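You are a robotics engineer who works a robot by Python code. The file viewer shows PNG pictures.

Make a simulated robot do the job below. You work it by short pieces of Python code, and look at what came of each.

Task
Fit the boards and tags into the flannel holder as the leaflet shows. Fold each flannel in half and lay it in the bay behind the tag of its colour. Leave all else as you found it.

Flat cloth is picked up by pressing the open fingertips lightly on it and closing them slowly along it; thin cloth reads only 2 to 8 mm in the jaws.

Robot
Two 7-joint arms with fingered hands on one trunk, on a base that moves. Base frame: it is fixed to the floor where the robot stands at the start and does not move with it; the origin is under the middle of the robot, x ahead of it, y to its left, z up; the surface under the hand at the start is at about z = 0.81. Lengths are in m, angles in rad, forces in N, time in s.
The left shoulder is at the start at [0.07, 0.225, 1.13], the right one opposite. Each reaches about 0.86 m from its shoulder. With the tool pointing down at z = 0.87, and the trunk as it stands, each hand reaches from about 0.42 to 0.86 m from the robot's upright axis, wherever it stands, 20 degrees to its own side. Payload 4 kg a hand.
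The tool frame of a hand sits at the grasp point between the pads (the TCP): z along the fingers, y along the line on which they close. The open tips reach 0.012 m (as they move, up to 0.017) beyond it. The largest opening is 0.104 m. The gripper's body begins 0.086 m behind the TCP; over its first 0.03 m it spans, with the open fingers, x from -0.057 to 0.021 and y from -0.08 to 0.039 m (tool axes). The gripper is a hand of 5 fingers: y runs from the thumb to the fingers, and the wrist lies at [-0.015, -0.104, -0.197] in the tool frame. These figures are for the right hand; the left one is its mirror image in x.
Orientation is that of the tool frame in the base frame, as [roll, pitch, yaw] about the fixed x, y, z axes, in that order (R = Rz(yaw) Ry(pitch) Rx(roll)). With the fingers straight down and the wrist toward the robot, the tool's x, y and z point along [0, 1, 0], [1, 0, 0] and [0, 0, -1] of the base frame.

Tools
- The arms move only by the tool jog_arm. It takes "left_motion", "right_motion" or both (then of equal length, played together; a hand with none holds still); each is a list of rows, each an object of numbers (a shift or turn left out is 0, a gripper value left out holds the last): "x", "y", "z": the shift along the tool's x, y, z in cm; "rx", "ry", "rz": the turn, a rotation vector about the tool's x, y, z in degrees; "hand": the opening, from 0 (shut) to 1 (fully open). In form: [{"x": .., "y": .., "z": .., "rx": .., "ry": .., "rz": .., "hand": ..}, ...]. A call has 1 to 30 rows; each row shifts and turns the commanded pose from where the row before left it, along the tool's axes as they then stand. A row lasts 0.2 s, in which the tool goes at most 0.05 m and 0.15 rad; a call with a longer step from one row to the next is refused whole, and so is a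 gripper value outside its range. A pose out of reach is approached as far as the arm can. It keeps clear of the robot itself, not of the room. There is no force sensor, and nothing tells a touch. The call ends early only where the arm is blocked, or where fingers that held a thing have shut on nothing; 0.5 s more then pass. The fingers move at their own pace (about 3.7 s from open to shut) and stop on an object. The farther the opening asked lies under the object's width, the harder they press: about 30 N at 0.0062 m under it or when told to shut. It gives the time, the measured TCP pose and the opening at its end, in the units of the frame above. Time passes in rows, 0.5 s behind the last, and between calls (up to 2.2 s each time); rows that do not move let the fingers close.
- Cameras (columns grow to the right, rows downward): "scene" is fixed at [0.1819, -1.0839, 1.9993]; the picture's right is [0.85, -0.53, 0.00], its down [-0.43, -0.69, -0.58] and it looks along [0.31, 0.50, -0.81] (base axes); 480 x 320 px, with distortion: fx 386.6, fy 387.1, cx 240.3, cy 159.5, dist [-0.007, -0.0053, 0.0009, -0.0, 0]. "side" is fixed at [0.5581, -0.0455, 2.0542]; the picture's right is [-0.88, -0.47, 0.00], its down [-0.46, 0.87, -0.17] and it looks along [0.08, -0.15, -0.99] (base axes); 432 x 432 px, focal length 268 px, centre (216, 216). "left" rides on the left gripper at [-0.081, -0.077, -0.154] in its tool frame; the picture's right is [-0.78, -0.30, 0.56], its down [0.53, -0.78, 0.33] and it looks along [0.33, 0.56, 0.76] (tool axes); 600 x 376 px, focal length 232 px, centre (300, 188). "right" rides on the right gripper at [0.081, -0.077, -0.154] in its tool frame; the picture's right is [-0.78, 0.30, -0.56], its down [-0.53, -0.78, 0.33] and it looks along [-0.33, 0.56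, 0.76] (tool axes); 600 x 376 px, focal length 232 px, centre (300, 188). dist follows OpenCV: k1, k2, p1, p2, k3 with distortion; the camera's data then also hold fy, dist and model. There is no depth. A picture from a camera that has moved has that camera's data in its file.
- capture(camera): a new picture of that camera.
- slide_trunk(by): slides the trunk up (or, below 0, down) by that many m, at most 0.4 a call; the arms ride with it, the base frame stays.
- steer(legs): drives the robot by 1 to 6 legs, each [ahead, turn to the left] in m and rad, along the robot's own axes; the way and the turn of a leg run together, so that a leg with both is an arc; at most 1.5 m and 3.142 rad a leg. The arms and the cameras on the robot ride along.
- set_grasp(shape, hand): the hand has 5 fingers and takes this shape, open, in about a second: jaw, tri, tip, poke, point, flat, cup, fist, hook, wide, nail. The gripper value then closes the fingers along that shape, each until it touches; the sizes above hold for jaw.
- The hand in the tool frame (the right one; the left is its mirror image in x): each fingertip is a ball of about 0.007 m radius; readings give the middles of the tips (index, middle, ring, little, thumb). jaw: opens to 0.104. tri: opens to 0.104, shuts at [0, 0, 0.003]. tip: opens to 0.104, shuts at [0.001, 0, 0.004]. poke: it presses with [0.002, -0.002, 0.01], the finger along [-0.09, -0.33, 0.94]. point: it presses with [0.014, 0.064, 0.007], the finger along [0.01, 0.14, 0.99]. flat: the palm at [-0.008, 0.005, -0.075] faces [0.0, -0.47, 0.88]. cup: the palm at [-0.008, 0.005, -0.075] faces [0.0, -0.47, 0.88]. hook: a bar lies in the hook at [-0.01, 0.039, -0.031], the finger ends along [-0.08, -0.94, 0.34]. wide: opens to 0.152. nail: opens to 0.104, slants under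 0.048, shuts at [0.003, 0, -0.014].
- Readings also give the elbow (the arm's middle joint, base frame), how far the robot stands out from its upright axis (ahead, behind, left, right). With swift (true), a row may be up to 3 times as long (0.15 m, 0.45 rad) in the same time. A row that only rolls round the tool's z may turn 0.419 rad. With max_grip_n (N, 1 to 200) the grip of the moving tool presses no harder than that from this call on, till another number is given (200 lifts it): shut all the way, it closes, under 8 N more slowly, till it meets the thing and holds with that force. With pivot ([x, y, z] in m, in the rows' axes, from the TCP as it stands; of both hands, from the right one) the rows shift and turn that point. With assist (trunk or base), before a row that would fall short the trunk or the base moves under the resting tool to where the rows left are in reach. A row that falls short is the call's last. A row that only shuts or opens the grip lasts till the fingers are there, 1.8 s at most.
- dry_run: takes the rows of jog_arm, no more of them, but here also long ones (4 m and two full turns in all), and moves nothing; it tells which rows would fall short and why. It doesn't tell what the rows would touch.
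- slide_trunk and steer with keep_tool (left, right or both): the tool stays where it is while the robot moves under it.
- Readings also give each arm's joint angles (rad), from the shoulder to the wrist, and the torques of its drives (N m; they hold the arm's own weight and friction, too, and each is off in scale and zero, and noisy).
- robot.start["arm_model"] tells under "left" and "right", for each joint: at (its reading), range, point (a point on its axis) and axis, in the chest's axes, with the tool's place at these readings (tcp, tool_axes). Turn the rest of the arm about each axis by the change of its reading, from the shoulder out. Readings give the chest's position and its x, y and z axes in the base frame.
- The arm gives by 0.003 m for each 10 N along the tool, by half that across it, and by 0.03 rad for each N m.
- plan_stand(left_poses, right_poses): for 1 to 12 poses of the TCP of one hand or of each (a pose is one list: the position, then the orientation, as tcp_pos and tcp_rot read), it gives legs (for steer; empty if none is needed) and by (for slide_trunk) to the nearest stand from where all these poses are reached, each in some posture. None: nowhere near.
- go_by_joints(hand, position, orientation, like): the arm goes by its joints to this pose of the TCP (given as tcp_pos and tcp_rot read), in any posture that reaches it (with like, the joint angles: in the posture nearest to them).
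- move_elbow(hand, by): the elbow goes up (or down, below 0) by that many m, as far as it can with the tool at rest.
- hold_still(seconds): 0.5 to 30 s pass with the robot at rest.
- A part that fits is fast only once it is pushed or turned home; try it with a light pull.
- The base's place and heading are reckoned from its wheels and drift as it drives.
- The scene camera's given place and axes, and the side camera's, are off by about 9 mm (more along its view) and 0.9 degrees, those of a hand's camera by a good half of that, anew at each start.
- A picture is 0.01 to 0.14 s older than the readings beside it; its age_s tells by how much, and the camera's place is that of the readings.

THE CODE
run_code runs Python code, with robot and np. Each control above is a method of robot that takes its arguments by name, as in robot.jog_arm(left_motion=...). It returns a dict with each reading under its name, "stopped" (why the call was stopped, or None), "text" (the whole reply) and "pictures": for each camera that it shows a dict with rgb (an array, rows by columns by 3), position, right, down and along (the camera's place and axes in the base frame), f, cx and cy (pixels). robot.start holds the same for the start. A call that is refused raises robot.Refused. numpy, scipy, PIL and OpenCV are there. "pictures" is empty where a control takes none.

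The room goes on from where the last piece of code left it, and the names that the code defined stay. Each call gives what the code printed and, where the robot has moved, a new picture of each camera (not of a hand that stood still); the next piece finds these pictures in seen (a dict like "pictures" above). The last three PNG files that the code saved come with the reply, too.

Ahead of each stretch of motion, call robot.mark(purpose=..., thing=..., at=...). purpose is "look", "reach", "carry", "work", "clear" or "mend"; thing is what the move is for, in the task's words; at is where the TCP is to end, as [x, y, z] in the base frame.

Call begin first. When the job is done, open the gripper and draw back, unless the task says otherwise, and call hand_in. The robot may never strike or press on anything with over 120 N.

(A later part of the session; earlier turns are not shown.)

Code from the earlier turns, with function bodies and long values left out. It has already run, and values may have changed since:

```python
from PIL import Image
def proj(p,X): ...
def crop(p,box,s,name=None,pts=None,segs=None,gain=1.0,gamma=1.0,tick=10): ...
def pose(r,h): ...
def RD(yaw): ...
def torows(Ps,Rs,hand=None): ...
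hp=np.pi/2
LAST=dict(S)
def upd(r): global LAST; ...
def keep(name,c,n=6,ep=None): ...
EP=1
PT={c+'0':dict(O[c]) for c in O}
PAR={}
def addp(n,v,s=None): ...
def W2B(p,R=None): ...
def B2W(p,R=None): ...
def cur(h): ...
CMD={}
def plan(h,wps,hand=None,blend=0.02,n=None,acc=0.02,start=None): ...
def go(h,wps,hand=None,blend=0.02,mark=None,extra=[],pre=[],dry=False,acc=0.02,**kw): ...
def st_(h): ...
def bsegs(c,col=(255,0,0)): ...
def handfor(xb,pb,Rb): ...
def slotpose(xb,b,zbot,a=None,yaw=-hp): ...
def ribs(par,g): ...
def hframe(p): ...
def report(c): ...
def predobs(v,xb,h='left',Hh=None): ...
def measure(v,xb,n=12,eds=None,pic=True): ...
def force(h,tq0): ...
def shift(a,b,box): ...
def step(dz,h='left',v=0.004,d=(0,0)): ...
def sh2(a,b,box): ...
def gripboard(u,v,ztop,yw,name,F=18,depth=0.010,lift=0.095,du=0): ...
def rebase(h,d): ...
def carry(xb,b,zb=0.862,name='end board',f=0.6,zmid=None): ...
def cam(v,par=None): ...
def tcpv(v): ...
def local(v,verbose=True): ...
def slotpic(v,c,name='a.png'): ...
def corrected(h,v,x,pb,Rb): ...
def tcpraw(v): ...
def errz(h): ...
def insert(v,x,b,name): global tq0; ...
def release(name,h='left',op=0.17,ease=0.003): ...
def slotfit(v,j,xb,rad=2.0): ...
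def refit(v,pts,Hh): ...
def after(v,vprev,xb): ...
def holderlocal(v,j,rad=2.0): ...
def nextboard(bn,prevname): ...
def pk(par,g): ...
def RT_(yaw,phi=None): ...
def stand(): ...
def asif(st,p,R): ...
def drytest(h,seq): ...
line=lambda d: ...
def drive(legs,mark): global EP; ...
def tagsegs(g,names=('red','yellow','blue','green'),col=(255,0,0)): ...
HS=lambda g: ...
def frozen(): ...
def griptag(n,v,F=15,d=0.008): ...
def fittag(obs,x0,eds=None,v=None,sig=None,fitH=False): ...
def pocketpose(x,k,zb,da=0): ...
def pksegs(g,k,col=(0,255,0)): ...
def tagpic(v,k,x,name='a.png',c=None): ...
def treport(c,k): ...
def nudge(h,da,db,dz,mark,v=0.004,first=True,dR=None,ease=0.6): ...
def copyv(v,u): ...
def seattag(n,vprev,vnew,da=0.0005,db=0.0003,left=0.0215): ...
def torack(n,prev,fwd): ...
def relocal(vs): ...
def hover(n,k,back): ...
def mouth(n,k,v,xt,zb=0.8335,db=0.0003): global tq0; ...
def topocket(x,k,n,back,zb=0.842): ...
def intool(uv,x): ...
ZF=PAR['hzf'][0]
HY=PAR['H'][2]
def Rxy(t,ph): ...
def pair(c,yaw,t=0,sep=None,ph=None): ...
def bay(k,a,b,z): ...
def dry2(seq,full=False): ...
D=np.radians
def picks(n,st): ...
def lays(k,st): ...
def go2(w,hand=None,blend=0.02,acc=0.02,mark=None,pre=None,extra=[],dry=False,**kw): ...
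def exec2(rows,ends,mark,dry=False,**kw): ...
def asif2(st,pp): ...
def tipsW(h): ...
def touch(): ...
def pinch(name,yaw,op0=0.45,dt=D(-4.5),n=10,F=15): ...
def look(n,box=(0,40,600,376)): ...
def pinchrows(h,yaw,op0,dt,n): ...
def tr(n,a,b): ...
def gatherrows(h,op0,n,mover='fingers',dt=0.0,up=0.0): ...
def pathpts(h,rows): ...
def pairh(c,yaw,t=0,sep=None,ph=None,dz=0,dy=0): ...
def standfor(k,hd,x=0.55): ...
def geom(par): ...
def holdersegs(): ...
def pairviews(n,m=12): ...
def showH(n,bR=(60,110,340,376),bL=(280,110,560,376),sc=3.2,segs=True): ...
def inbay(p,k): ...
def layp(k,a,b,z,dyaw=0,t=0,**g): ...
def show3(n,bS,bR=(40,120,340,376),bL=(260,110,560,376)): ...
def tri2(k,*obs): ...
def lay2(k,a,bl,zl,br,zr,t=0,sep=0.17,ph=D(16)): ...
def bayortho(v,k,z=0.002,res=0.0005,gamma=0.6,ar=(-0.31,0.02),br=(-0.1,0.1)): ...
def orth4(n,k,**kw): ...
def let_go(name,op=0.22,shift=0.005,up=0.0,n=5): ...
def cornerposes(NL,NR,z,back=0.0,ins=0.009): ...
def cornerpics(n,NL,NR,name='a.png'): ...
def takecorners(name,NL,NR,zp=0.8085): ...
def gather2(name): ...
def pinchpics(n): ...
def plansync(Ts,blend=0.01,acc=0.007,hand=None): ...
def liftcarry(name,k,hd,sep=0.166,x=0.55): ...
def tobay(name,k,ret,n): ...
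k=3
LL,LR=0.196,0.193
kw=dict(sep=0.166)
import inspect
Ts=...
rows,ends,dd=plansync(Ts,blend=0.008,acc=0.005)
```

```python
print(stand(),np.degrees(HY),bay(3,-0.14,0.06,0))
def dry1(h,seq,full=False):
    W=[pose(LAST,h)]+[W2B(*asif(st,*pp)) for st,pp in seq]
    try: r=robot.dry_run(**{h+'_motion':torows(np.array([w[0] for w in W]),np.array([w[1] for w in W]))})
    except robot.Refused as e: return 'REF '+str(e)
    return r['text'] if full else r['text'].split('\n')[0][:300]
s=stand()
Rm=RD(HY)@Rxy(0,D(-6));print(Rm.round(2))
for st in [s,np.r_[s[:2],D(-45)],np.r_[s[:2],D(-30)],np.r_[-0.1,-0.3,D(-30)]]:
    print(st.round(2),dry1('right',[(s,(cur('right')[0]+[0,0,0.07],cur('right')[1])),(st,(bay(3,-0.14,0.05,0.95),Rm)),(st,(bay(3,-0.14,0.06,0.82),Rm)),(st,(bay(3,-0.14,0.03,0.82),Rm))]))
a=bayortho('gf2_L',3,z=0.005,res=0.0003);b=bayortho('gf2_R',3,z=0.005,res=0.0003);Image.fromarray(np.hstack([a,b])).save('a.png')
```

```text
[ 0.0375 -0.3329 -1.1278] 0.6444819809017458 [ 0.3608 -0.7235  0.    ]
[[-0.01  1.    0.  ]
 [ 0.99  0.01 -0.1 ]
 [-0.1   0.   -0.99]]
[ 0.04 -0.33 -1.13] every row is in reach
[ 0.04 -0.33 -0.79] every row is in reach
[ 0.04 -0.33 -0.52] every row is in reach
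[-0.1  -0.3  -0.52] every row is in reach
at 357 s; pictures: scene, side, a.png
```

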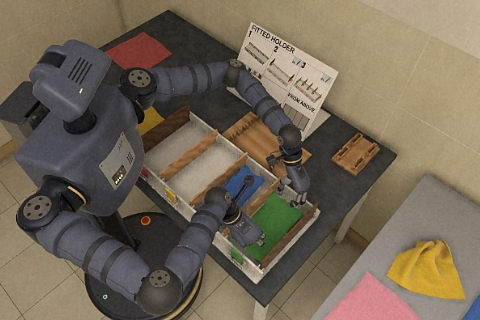

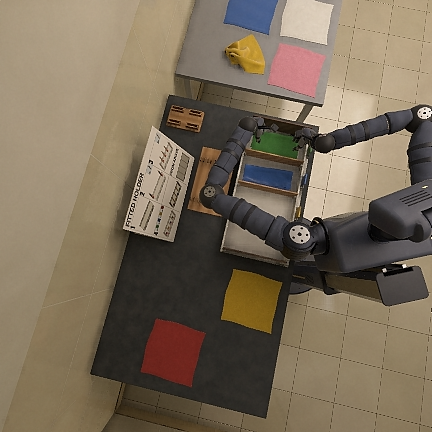

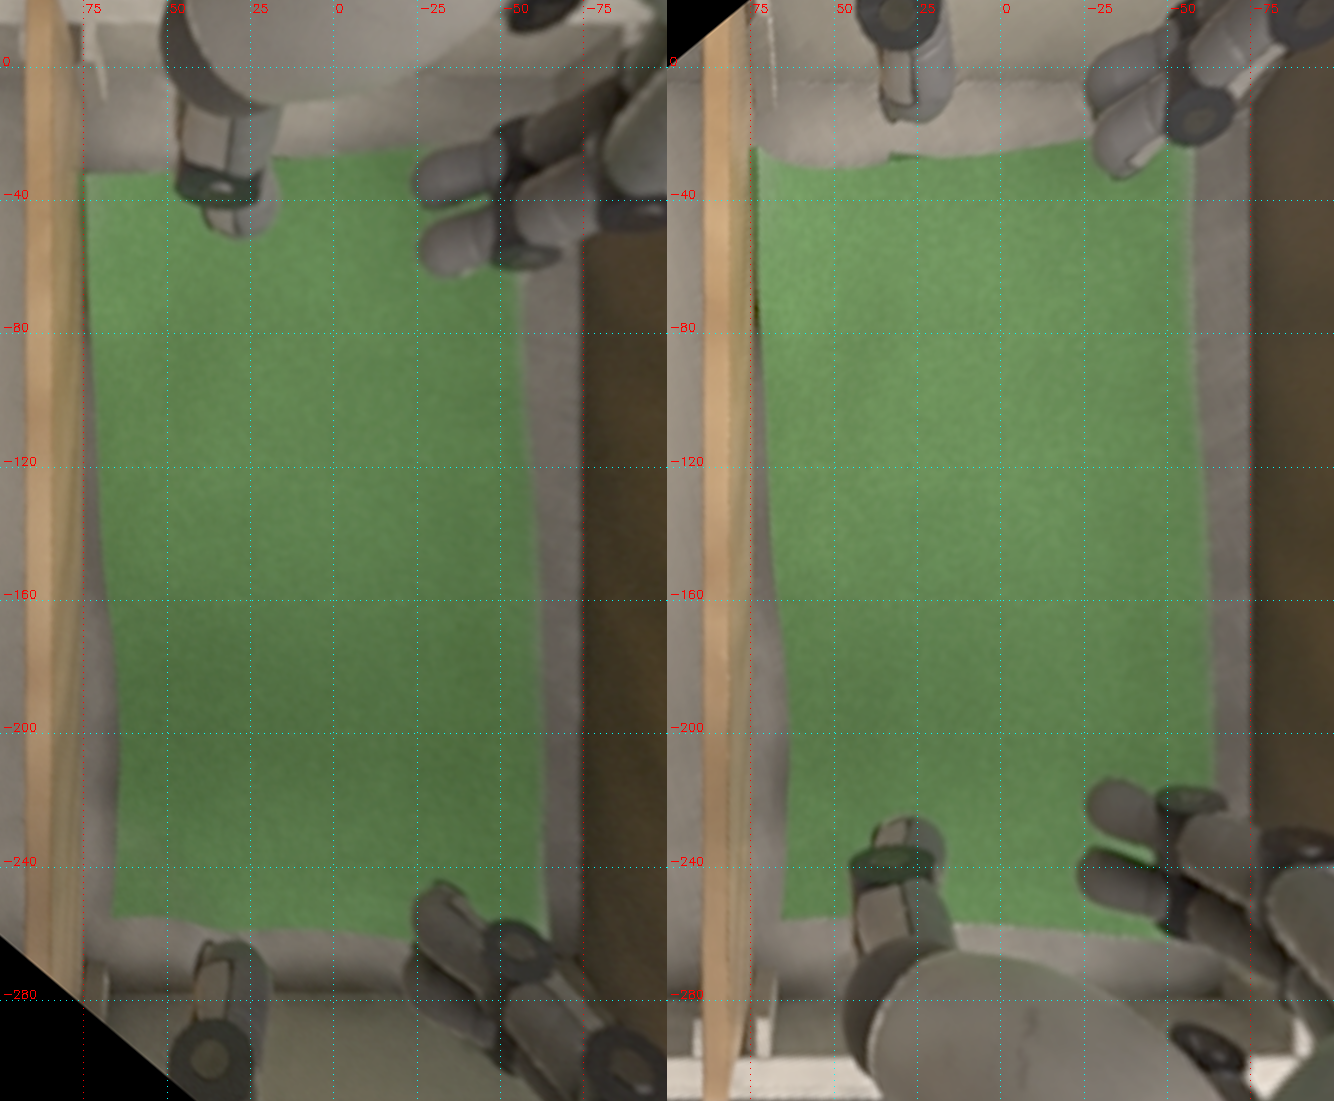

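```python
pl,Rl=B2W(*CMD['left']);pr,Rr=B2W(*CMD['right'])
Rm=RD(HY)@Rxy(0,D(8))
w=dict(left=[(pl+[0,0,0.04],Rl,0.025),(np.array([0.515,-0.75,0.99]),RD(HY-hp-D(10))@Rxy(0,D(-16)),0.03)],right=[(pr+[0,0,0.035],Rr,0.02),(bay(3,-0.14,0.045,0.925),Rm,0.04)])
r=go2(w,blend=0.015,acc=0.012,mark=('mend','green flannel'))
if r:
    r=upd(robot.set_grasp(shape='tip',hand='right'));print(LAST['right_fingertips'],LAST['right_opening'])
    print([inbay(p,3).tolist() for p in tipsW('right')])
    keep('gm_R','right',10);keep('gm_L','left',12)
    Image.fromarray(np.hstack([bayortho('gm_L',3,z=0.005),bayortho('gm_R',3,z=0.005)])).save('a.png')
```

```text
18 rows
left err mm [-0.7  1.6  1.3] rot [-0.11 -0.17  0.08]
left [ 0.5143 -0.7484  0.9913] yaw -99.27 open 0.0338 q [1.3, 1.023, -1.19, 1.557, 1.749, -1.093, -0.073] tq [14.77, 5.18, 4.65, 0.5, 0.4, 0.47, -0.17] elb [ 0.59 -0.35  1.13] chest z 1.1782 t 360.6
right err mm [-0.9  1.9  0.6] rot [ 0.08 -0.02 -0.14]
right [ 0.3601 -0.7366  0.9256] yaw 0.51 open 0.0314 q [1.662, 0.211, -1.873, 1.529, -1.435, 0.634, -2.962] tq [17.61, -0.61, 7.11, -1.49, -0.16, -0.68, 0.02] elb [-0.04 -0.81  1.2 ] chest z 1.1782 t 360.6
[[0.0002, 0.0571, 0.0038], [-0.0091, -0.0038, -0.0428], [-0.0248, -0.0072, -0.0552], [-0.036, -0.0081, -0.0617], [0.0004, -0.0598, 0.0016]] 0.0923
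[[-0.0838, 0.0471, 0.1119], [-0.1448, 0.0316, 0.1566], [-0.1483, 0.0143, 0.1667], [-0.1492, 0.0023, 0.1715], [-0.2007, 0.0475, 0.1139]]
at 362 s; pictures: scene, right, left, side, a.png
```

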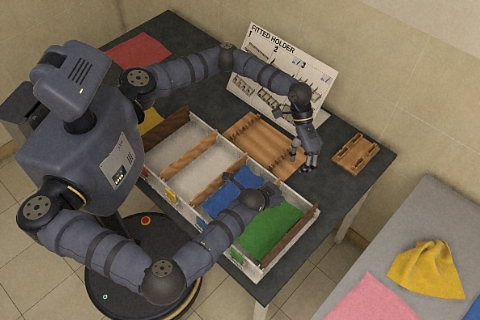

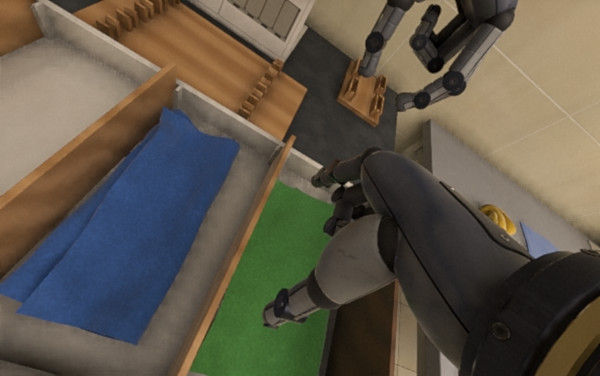

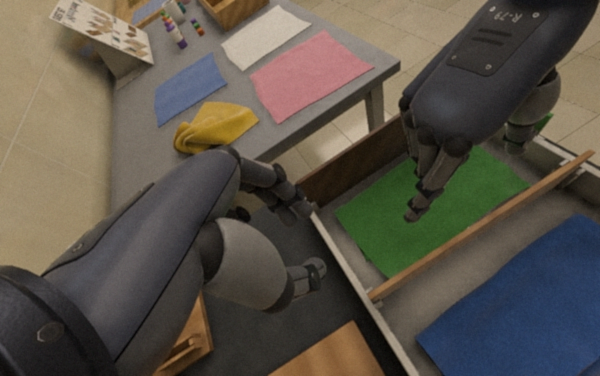

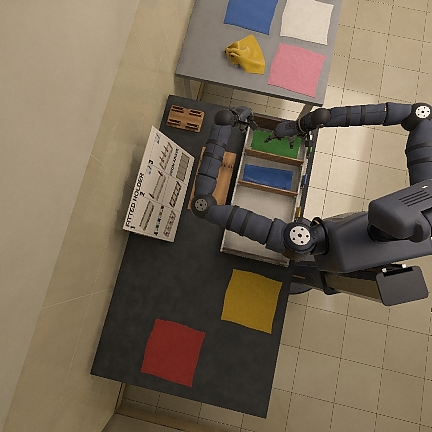

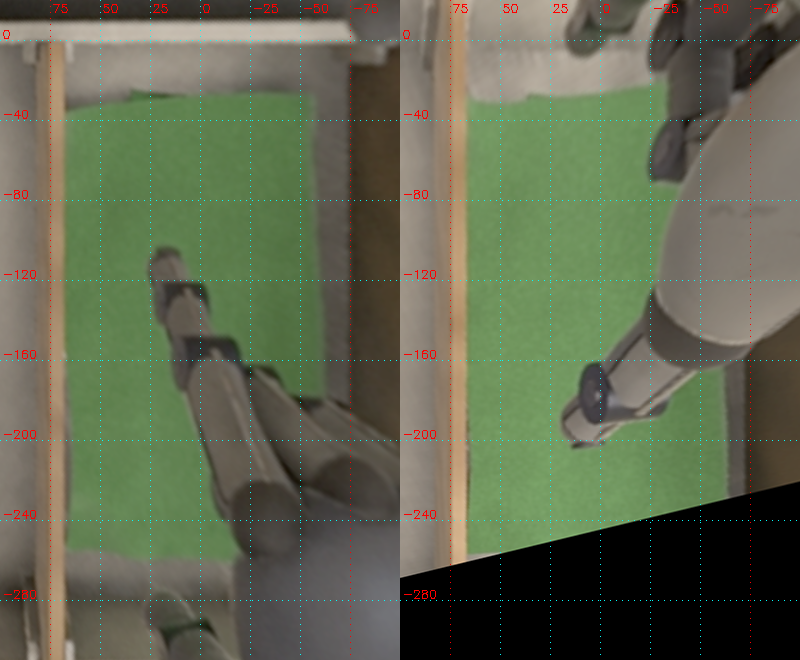

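```python
TQ=LAST['right_joint torques']
R1=RD(HY+D(3))@Rxy(D(-1.1),D(16))
r=go('right',[(bay(3,-0.135,0.046,ZF+0.06),R1,0.025),(bay(3,-0.135,0.058,ZF+0.022),R1,0.014),(bay(3,-0.135,0.0585,ZF+0.010),R1,0.006)],blend=0.008,acc=0.01,mark=('mend','green flannel'))
print(errz('right'),force('right',TQ),[inbay(p,3).tolist() for p in tipsW('right')[[0,4]]])
keep('gm1_R','right',10);keep('gm1_L','left',12);keep('gm1_S','scene',10)
Image.fromarray(np.hstack([bayortho('gm1'+s_,3,z=0.005) for s_ in('_L','_R','_S')])).save('a.png')
crop(cam('gm1_L'),(320,110,600,330),4,'b.png',gamma=0.6,tick=20)
```

```text
9 rows; right hand would fall short: row 2, 3, 4 (row 2: joint 7 at its end (1 is at the shoulder); short by 0.016 m and 0.052 rad; another posture of the arm reaches the last pose; with assist the robot looks for a place from which the rows are in reach)
0.600000000000267 [-0. -0. -0.] [[-0.0838, 0.0471, 0.1119], [-0.2007, 0.0475, 0.1139]]
at 362 s; pictures: scene, side, a.png, b.png
```

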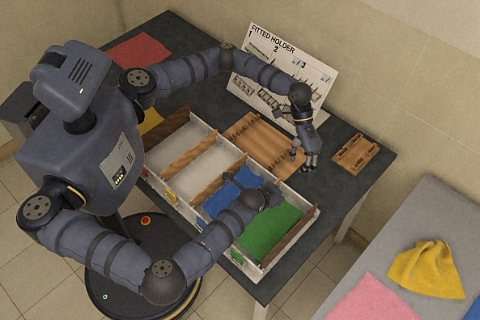

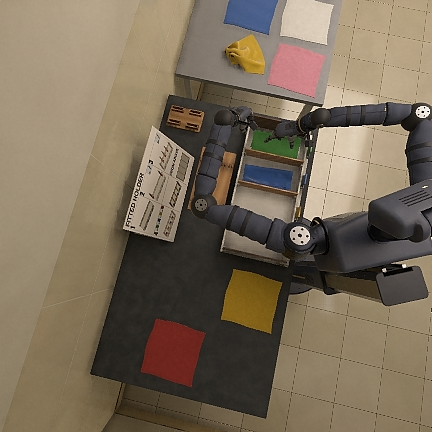

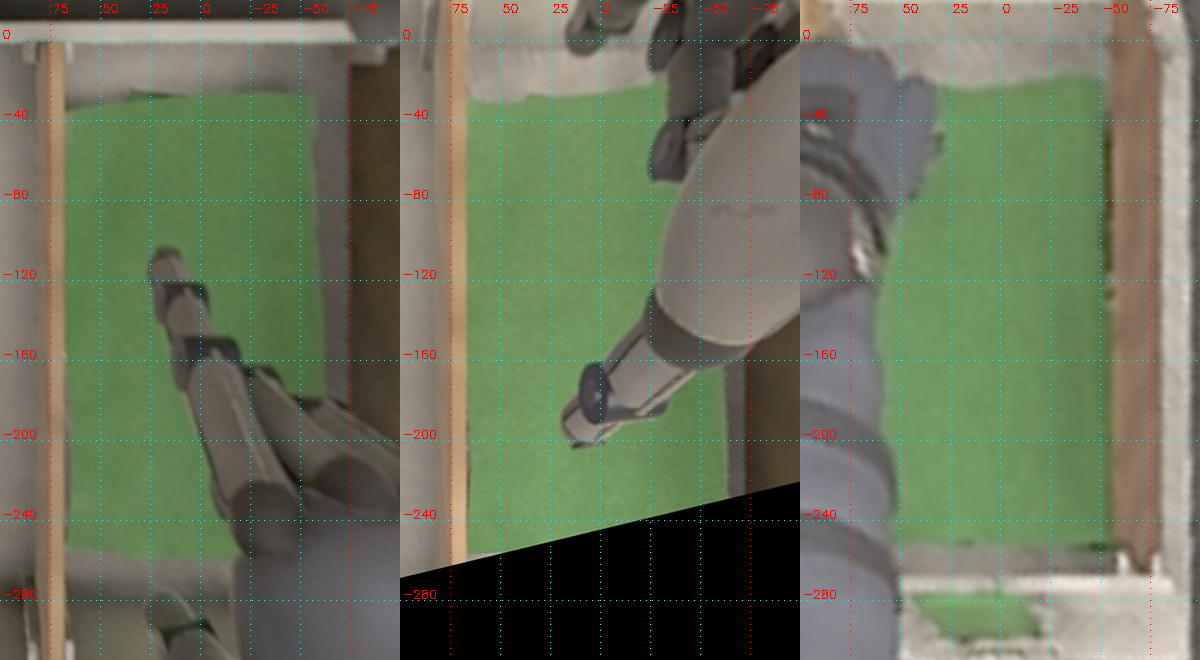

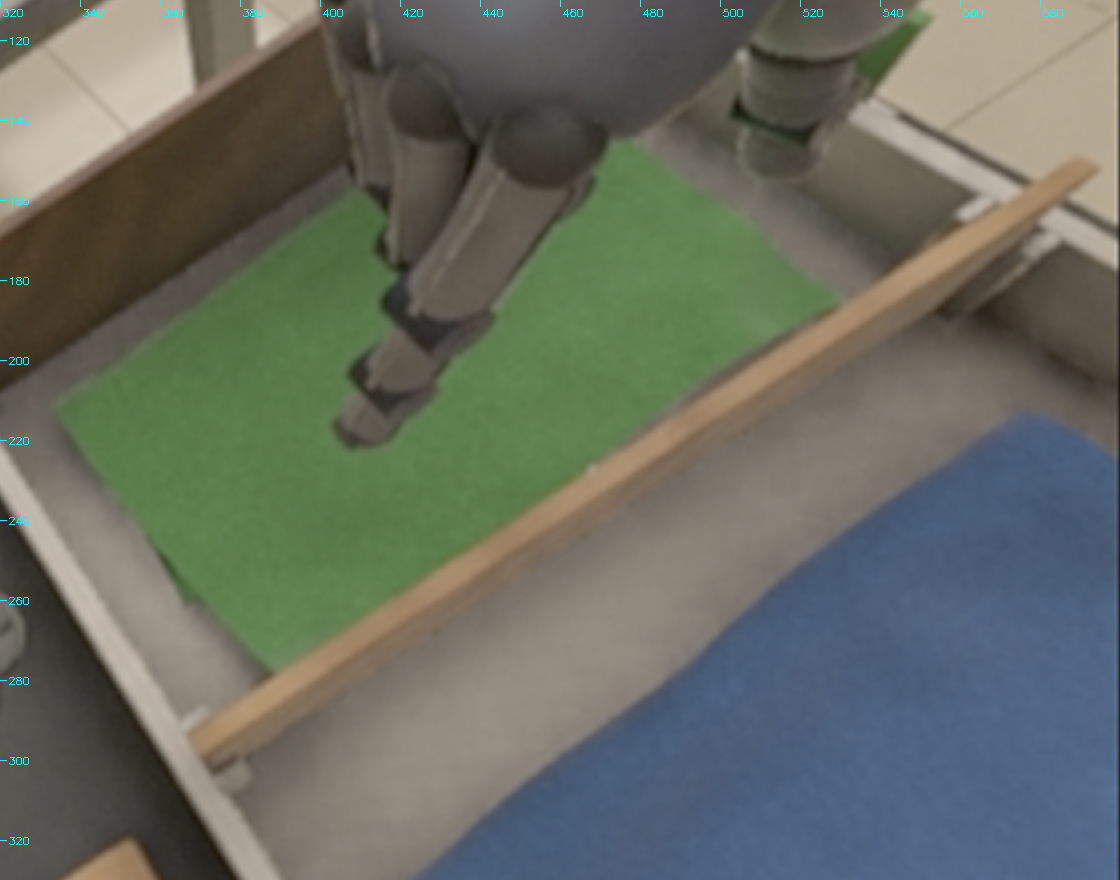

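```python
s=stand();print([j['range'] for j in robot.start['arm_model']['right']['joints']] if 'joints' in robot.start['arm_model']['right'] else robot.start['arm_model']['right'])
for ph in(8,11,14,16):
  for yw in(0,2,3):
    R1=RD(HY+D(yw))@Rxy(D(-1.1),D(ph))
    rows,end=plan('right',[(bay(3,-0.135,0.044,ZF+0.07),Rm,0.025),(bay(3,-0.135,0.058,ZF+0.022),R1,0.014),(bay(3,-0.135,0.0585,ZF+0.010),R1,0.006),(bay(3,-0.135,0.036,ZF+0.010),RD(HY+D(yw-2.5))@Rxy(D(-1.1),D(ph)),0.006)],None,0.008,acc=0.01)
    print(ph,yw,robot.dry_run(right_motion=rows)['text'].split('\n')[0][:170])
```

```text
{'at': [1.03603, 1.2158, -0.42237, 2.00695, -1.87187, 1.69995, -2.58483], 'range': [[-1.15192, 2.96706], [-0.40143, 2.56563], [-2.56563, 2.56563], [0.03491, 2.51327], [-2.86234, 2.86234], [-2.00713, 2.00713], [-3.00197, 3.00197]], 'point': [[0.0698, -0.1549, 0.0001], [0.0698, -0.2249, 0.0001], [0.0994, -0.3177, -0.0174], [0.1844, -0.5315, -0.0465], [0.2555, -0.4952, 0.0156], [0.3809, -0.3844, 0.1439], [0.414, -0.3844, 0.0999]], 'axis': [[0.0, -1.0, 0.0001], [-0.5096, -0.0001, -0.8604], [0.299, -0.9377, -0.177], [-0.527, -0.3169, 0.7886], [0.5947, 0.5254, 0.6085], [-0.4235, 0.8481, -0.3183], [0.6011, 0.0003, -0.7992]], 'slides': [False, False, False, False, False, False, False], 'tcp': [0.4851, -0.3694, -0.0535], 'tool_axes': [[-0.0014, 1.0, -0.0008], [1.0, 0.0014, -0.0009], [-0.0009, -0.0008, -1.0]]}
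8 0 every row is in reach
8 2 right hand would fall short: row 10 (row 10: joint 7 at its end (1 is at the shoulder); short by 0.003 m and 0.0 rad; another posture of the arm reaches the last pose; wi
8 3 right hand would fall short: row 6, 9 (row 6: joint 7 at its end (1 is at the shoulder); short by 0.014 m and 0.017 rad; another posture of the arm reaches the last pose;
11 0 right hand would fall short: row 8 (row 8: joint 7 at its end (1 is at the shoulder); short by 0.004 m and 0.0 rad; another posture of the arm reaches the last pose; with
11 2 right hand would fall short: row 5, 6, 7 (row 5: joint 7 at its end (1 is at the shoulder); short by 0.011 m and 0.017 rad; another posture of the arm reaches the last po
11 3 right hand would fall short: row 5, 6, 7, 12 (row 5: joint 7 at its end (1 is at the shoulder); short by 0.01 m and 0.017 rad; another posture of the arm reaches the last
14 0 right hand would fall short: row 5, 6, 7, 9, 12 (row 5: joint 7 at its end (1 is at the shoulder); short by 0.012 m and 0.035 rad; another posture of the arm reaches the 
14 2 right hand would fall short: row 4, 5, 6, 7, 9, 12 (row 4: joint 7 at its end (1 is at the shoulder); short by 0.005 m and 0.017 rad; another posture of the arm reaches t
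14 3 right hand would fall short: row 4, 5, 6, 7, 9, 12 (row 4: joint 7 at its end (1 is at the shoulder); short by 0.008 m and 0.017 rad; another posture of the arm reaches t
16 0 right hand would fall short: row 4, 5, 6, 7, 9, 12 (row 4: joint 7 at its end (1 is at the shoulder); short by 0.004 m and 0.017 rad; another posture of the arm reaches t
16 2 right hand would fall short: row 4, 5, 6, 7, 9, 12 (row 4: joint 7 at its end (1 is at the shoulder); short by 0.009 m and 0.017 rad; another posture of the arm reaches t
16 3 right hand would fall short: row 4, 5, 6, 7, 9 (row 4: joint 7 at its end (1 is at the shoulder); short by 0.01 m and 0.035 rad; another posture of the arm reaches the la
at 362 s; pictures: scene, side
```

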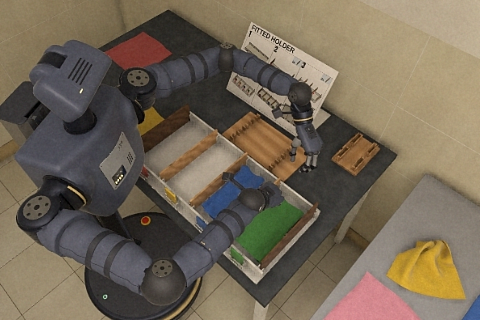

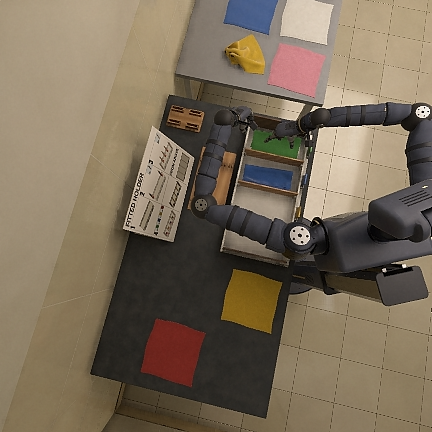

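```python
s=stand();R1=RD(HY+D(3))@Rxy(D(-1.1),D(16))
for hd in(-54,-48,-42):
    st=np.r_[s[:2],D(hd)]
    print(hd,dry1('right',[(st,cur('right')),(st,(bay(3,-0.135,0.046,ZF+0.06),R1)),(st,(bay(3,-0.135,0.0585,ZF+0.01),R1)),(st,(bay(3,-0.135,0.036,ZF+0.01),R1))]),dry1('left',[(st,cur('left'))]))
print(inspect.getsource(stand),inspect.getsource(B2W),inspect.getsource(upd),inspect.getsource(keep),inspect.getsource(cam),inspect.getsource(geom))
print([ (k,v) for k,v in PT.items() if k.startswith('g')][-4:])
```

```text
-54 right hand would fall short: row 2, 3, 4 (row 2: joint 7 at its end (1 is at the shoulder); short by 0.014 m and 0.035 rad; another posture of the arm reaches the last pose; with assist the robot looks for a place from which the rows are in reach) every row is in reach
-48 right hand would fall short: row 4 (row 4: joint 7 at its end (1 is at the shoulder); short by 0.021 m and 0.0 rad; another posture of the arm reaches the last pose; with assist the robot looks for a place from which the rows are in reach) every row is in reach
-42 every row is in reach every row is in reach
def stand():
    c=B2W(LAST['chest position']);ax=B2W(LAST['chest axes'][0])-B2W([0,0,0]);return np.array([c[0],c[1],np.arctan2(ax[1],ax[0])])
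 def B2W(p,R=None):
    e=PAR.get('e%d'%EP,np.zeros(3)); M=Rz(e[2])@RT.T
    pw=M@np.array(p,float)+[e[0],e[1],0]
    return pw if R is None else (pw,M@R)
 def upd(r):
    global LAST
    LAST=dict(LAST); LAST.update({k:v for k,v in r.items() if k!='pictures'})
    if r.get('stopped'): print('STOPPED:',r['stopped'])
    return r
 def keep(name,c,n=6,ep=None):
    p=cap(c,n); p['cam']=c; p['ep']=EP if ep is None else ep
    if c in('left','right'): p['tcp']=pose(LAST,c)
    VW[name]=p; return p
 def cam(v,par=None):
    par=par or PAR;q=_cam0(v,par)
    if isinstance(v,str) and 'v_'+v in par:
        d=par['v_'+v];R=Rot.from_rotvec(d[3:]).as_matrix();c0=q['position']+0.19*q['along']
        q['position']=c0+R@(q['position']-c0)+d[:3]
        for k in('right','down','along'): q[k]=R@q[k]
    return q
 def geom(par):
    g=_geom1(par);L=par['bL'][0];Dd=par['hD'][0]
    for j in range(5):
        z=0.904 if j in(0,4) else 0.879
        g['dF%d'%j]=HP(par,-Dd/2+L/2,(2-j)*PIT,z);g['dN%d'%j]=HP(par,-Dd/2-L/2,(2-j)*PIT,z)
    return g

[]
at 362 s; pictures: scene, side
```

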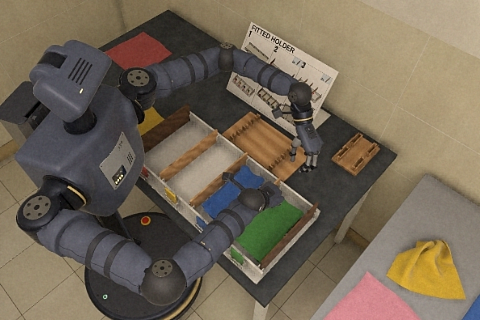

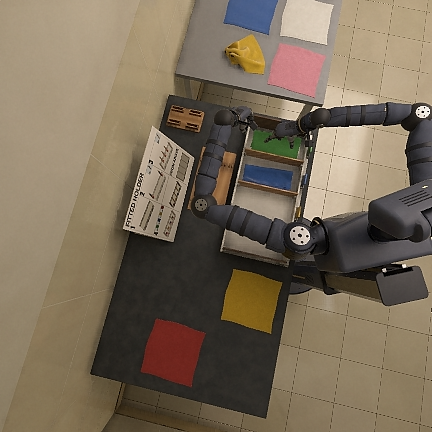

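```python
s=stand();st=np.r_[s[:2],D(-37)]
t1=dry1('right',[(st,cur('right')),(st,(bay(3,-0.135,0.046,ZF+0.06),R1)),(st,(bay(3,-0.135,0.0585,ZF+0.01),R1)),(st,(bay(3,-0.135,0.03,ZF+0.01),R1))]);t2=dry1('left',[(st,cur('left'))]);print(t1,t2)
if 'every' in t1 and 'every' in t2:
    robot.mark(purpose='mend',thing='green flannel',at=[float(a) for a in pose(LAST,'right')[0]])
    r=upd(robot.steer(legs=[[0,float(st[2]-s[2])]],keep_tool='both'));CMD.clear()
    e=PAR.get('e%d'%EP,np.zeros(3));EP+=1;addp('e%d'%EP,e,[0.012,0.008,0.015]);s=stand();print('stand',s[:2],np.degrees(s[2]).round(2),'t',LAST['t']);st_('left');st_('right')
    pairviews('gm2');showH('gm2',bR=(0,40,340,376),bL=(280,90,600,376),sc=2.6) if False else None
    sg=holdersegs();crop(cam('gm2_R'),(0,30,360,376),3.2,'a.png',gamma=0.8,segs=sg,tick=20);crop(cam('gm2_L'),(280,100,600,376),3.6,'b.png',gamma=0.6,segs=sg,tick=20)
    g=geom(PAR)
    for v in('gm2_R','gm2_L'): print(v,{k:proj(cam(v),g[k]).round(1).tolist() for k in('dF2','dF3','dN3','dF4','dN4','dN2')})
```

```text
every row is in reach every row is in reach
stand [ 0.0376 -0.3328] -36.48 t 366.8
left [ 0.518  -0.7445  0.9908] yaw -98.76 open 0.0338 q [1.428, 0.175, -1.257, 0.918, 1.761, -1.197, -0.351] tq [19.62, 1.43, 3.0, 1.64, 0.52, 0.44, -0.14] elb [ 0.51 -0.36  1.14] chest z 1.1794 t 366.8
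right [ 0.3635 -0.735   0.9258] yaw 1.04 open 0.0988 q [1.82, 0.901, -2.08, 2.007, -1.817, 0.588, -2.517] tq [14.14, -2.13, 6.66, -0.59, -0.15, -0.72, -0.11] elb [-0.01 -0.88  1.22] chest z 1.1794 t 366.8
gm2_R {'dF2': [178.1, 64.9], 'dF3': [295.8, 139.2], 'dN3': [155.7, 435.7], 'dF4': [402.8, 190.9], 'dN4': [383.2, 511.0], 'dN2': [-180.6, 349.4]}
gm2_L {'dF2': [506.4, 506.8], 'dF3': [367.7, 290.6], 'dN3': [590.3, 148.3], 'dF4': [296.5, 180.1], 'dN4': [468.9, 67.2], 'dN2': [862.8, 289.5]}
at 367 s; pictures: scene, left, side, a.png, b.png
```

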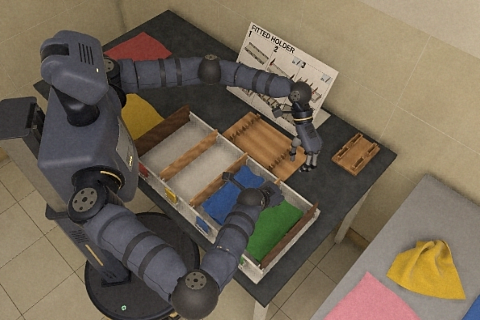

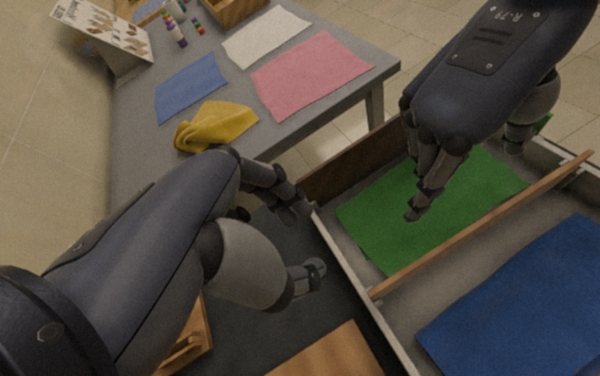

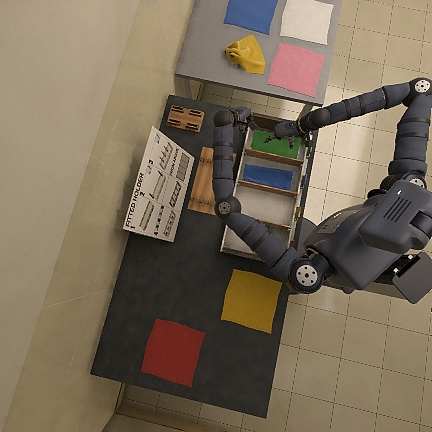

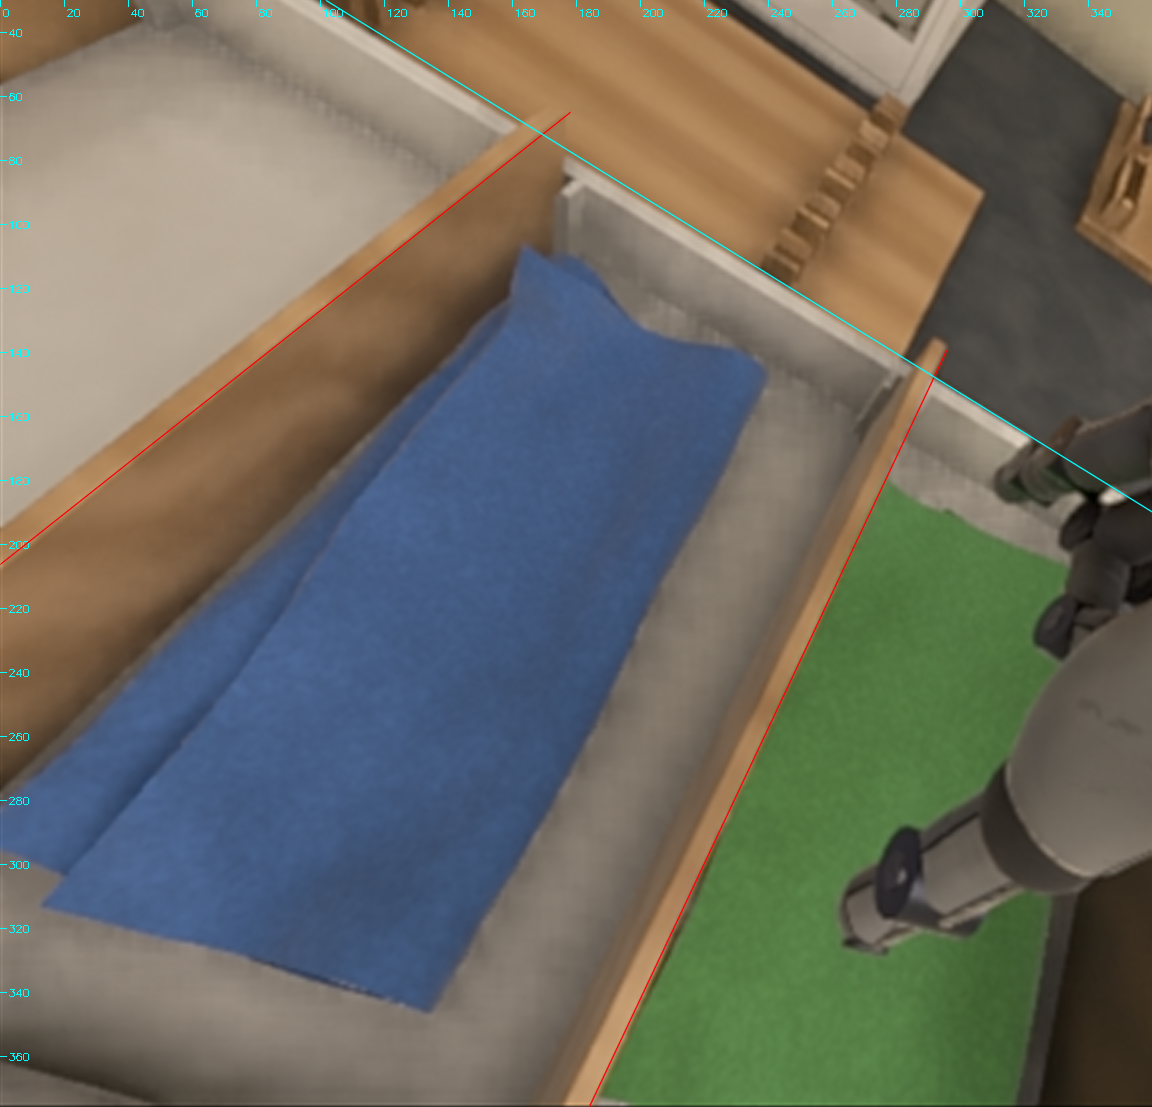

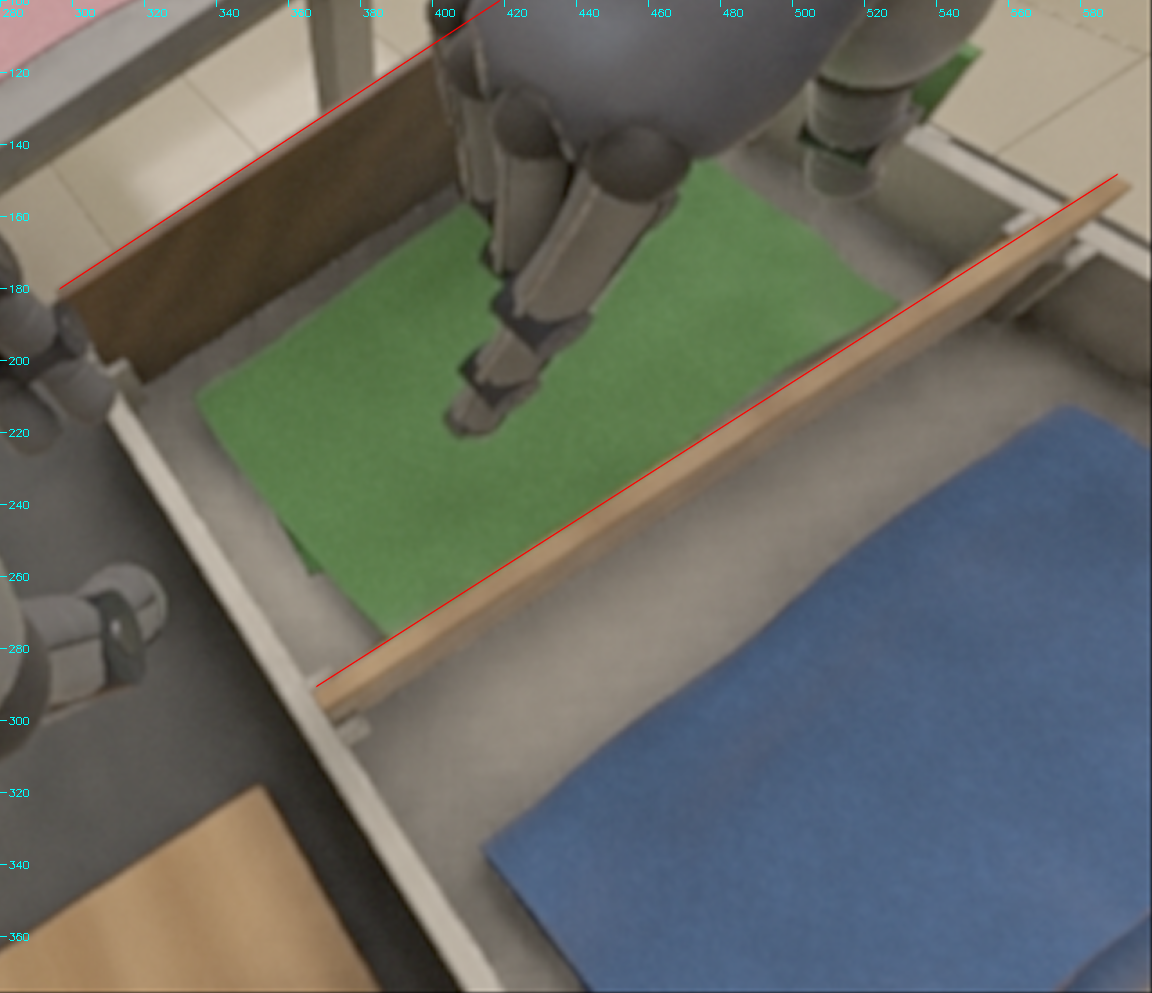

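```python
print(type(PT),list(PT.items())[-3:] if isinstance(PT,dict) else PT[-3:])
```

```text
<class 'dict'> [('preG_L', {'gNL': (388.5, 298), 'gNR': (442, 127), 'gFR': (307.5, 123), 'yFL': (438, 323)}), ('bayG_R', {'dF3': (98.5, 274.5), 'dN3': (269.5, 345)}), ('bayG_L', {'dF3': (345.5, 339), 'dN3': (528.5, 275)})]
at 367 s; pictures: none, as the robot has not moved
```

```python
PT['gm2_R']=dict(dF2=(175,64.7),dF3=(293.7,136.9));PT['gm2_L']=dict(dF3=(369.4,295.0),dN3=(592.8,150.3),dF4=(296.1,183.1))
relocal(['gm2_R','gm2_L']);print(cur('right')[0],cur('left')[0])
TQ=LAST['right_joint torques']
R1=RD(HY+D(3))@Rxy(D(-1.1),D(16))
r=go('right',[(bay(3,-0.135,0.046,ZF+0.06),R1,0.025),(bay(3,-0.135,0.058,ZF+0.022),R1,0.014),(bay(3,-0.135,0.0585,ZF+0.010),R1,0.006)],blend=0.008,acc=0.01,mark=('mend','green flannel'))
print(errz('right'),force('right',TQ),[inbay(p,3).tolist() for p in tipsW('right')[[0,4]]])
keep('gm1_R','right',10);keep('gm1_L','left',12);keep('gm1_S','scene',10)
Image.fromarray(np.hstack([bayortho('gm1'+s_,3,z=0.005) for s_ in('_L','_R','_S')])).save('a.png')
crop(cam('gm1_L'),(320,110,600,330),4,'b.png',gamma=0.6,tick=20)
```

```text
e [ 0.0314 -0.0038 -0.0274] [('gm2_R', array([ 0. ,  0.3,  0.3,  1. , -0.3, -0.2]), {'dF2': [0.1, -1.3]}), ('gm2_L', array([-0. , -0.3, -0.2, -0.4, -0.4,  0.4]), {})]
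[ 0.3622 -0.7381  0.9258] [ 0.5167 -0.7485  0.9908]
9 rows; err mm [-0.1  0.2  1.2] rot deg [0.08 0.2  0.14]
right [ 0.3657 -0.7247  0.8213] yaw 3.78 open 0.0988 q [1.557, 0.826, -2.117, 1.808, -1.67, 0.325, -2.777] tq [13.15, -1.38, 5.42, 0.33, -0.19, -0.44, -0.04] elb [ 0.01 -0.88  1.17] chest z 1.1798 t 369.0
1.2326322106565035 [ 2.9  1.7 -0.4] [[-0.0778, 0.0631, 0.0102], [-0.1947, 0.0557, 0.0094]]
at 369 s; pictures: scene, right, side, a.png, b.png
```

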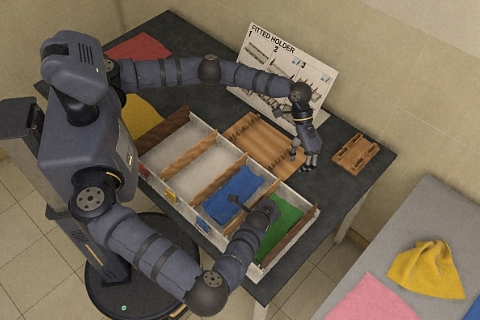

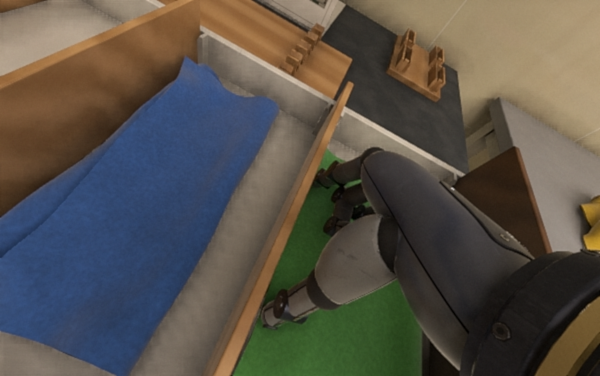

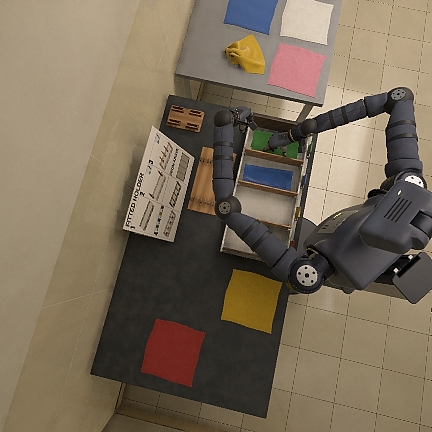

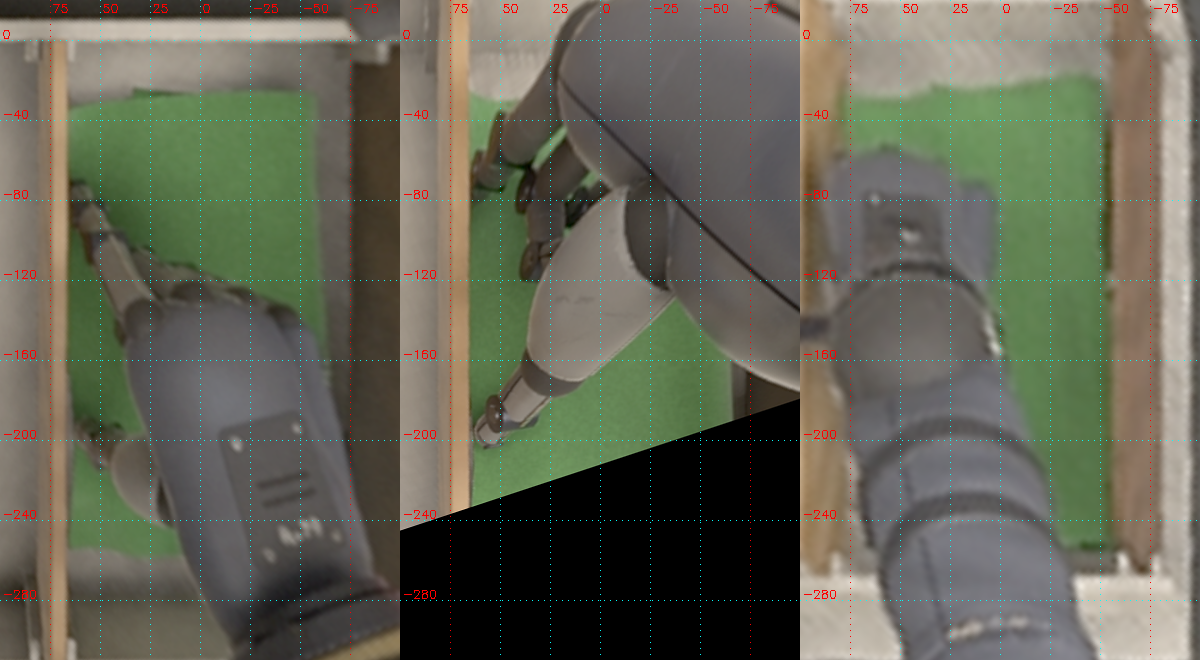

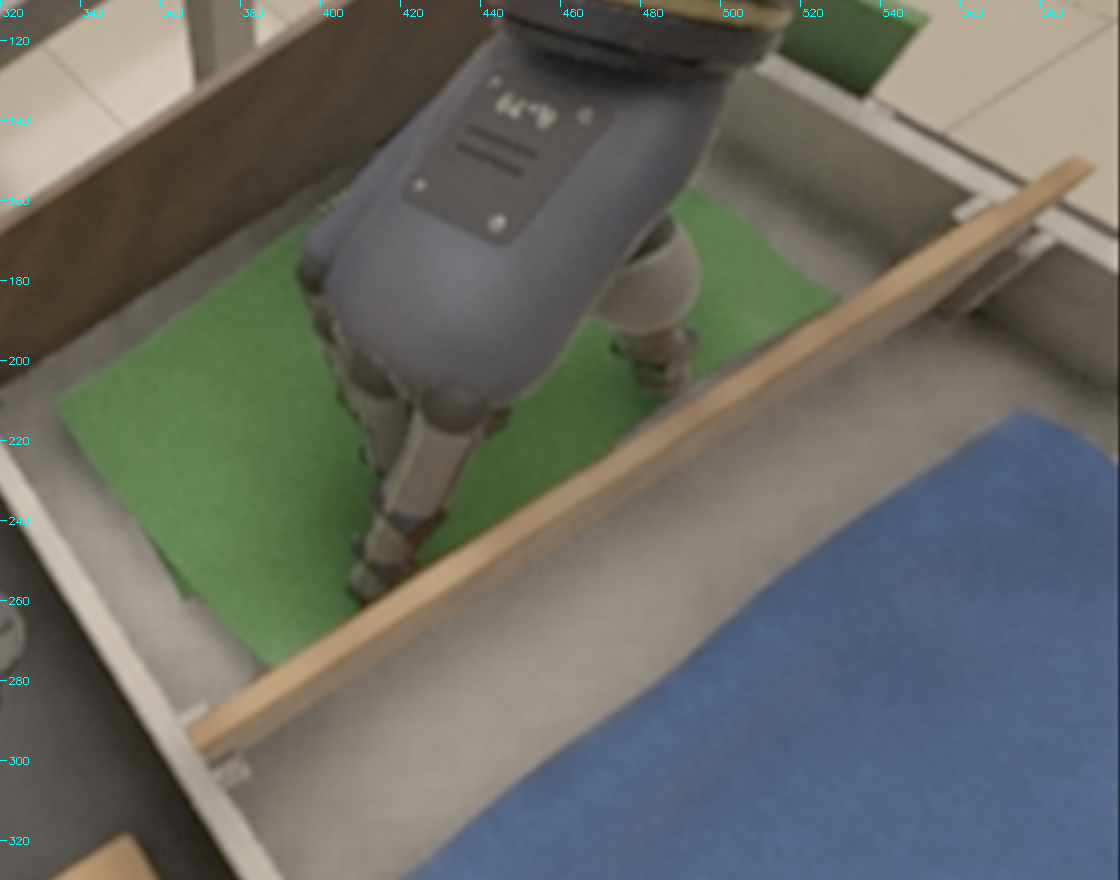

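```python
R2=RD(HY+D(0.3))@Rxy(D(-1.4),D(16));R1b=RD(HY+D(3))@Rxy(D(-1.4),D(16))
r=go('right',[(bay(3,-0.135,0.0585,ZF+0.008),R1b,0.002),(bay(3,-0.135,0.038,ZF+0.008),R2,0.003)],blend=0.001,acc=0.004,mark=('mend','green flannel'))
print(errz('right'),force('right',TQ),[inbay(p,3).tolist() for p in tipsW('right')[[0,4]]])
keep('gm3_R','right',10);keep('gm3_L','left',12);keep('gm3_S','scene',10)
Image.fromarray(np.hstack([bayortho('gm3'+s_,3,z=0.005) for s_ in('_L','_R','_S')])).save('a.png')
crop(cam('gm3_L'),(320,110,600,330),4,'b.png',gamma=0.6,tick=20)
```

```text
8 rows; err mm [-0.   1.4  2.5] rot deg [ 0.25  0.5  -0.37]
right [ 0.366  -0.744   0.8206] yaw 0.57 open 0.094 q [1.553, 0.846, -2.114, 1.78, -1.653, 0.321, -2.773] tq [12.95, -0.88, 4.37, -0.98, -0.64, -0.33, -0.35] elb [ 0.   -0.88  1.16] chest z 1.1797 t 371.1
2.5326322106566934 [0.3 2.3 2.8] [[-0.0775, 0.0405, 0.0095], [-0.1923, 0.0402, 0.0091]]
at 374 s; pictures: scene, right, side, a.png, b.png
```

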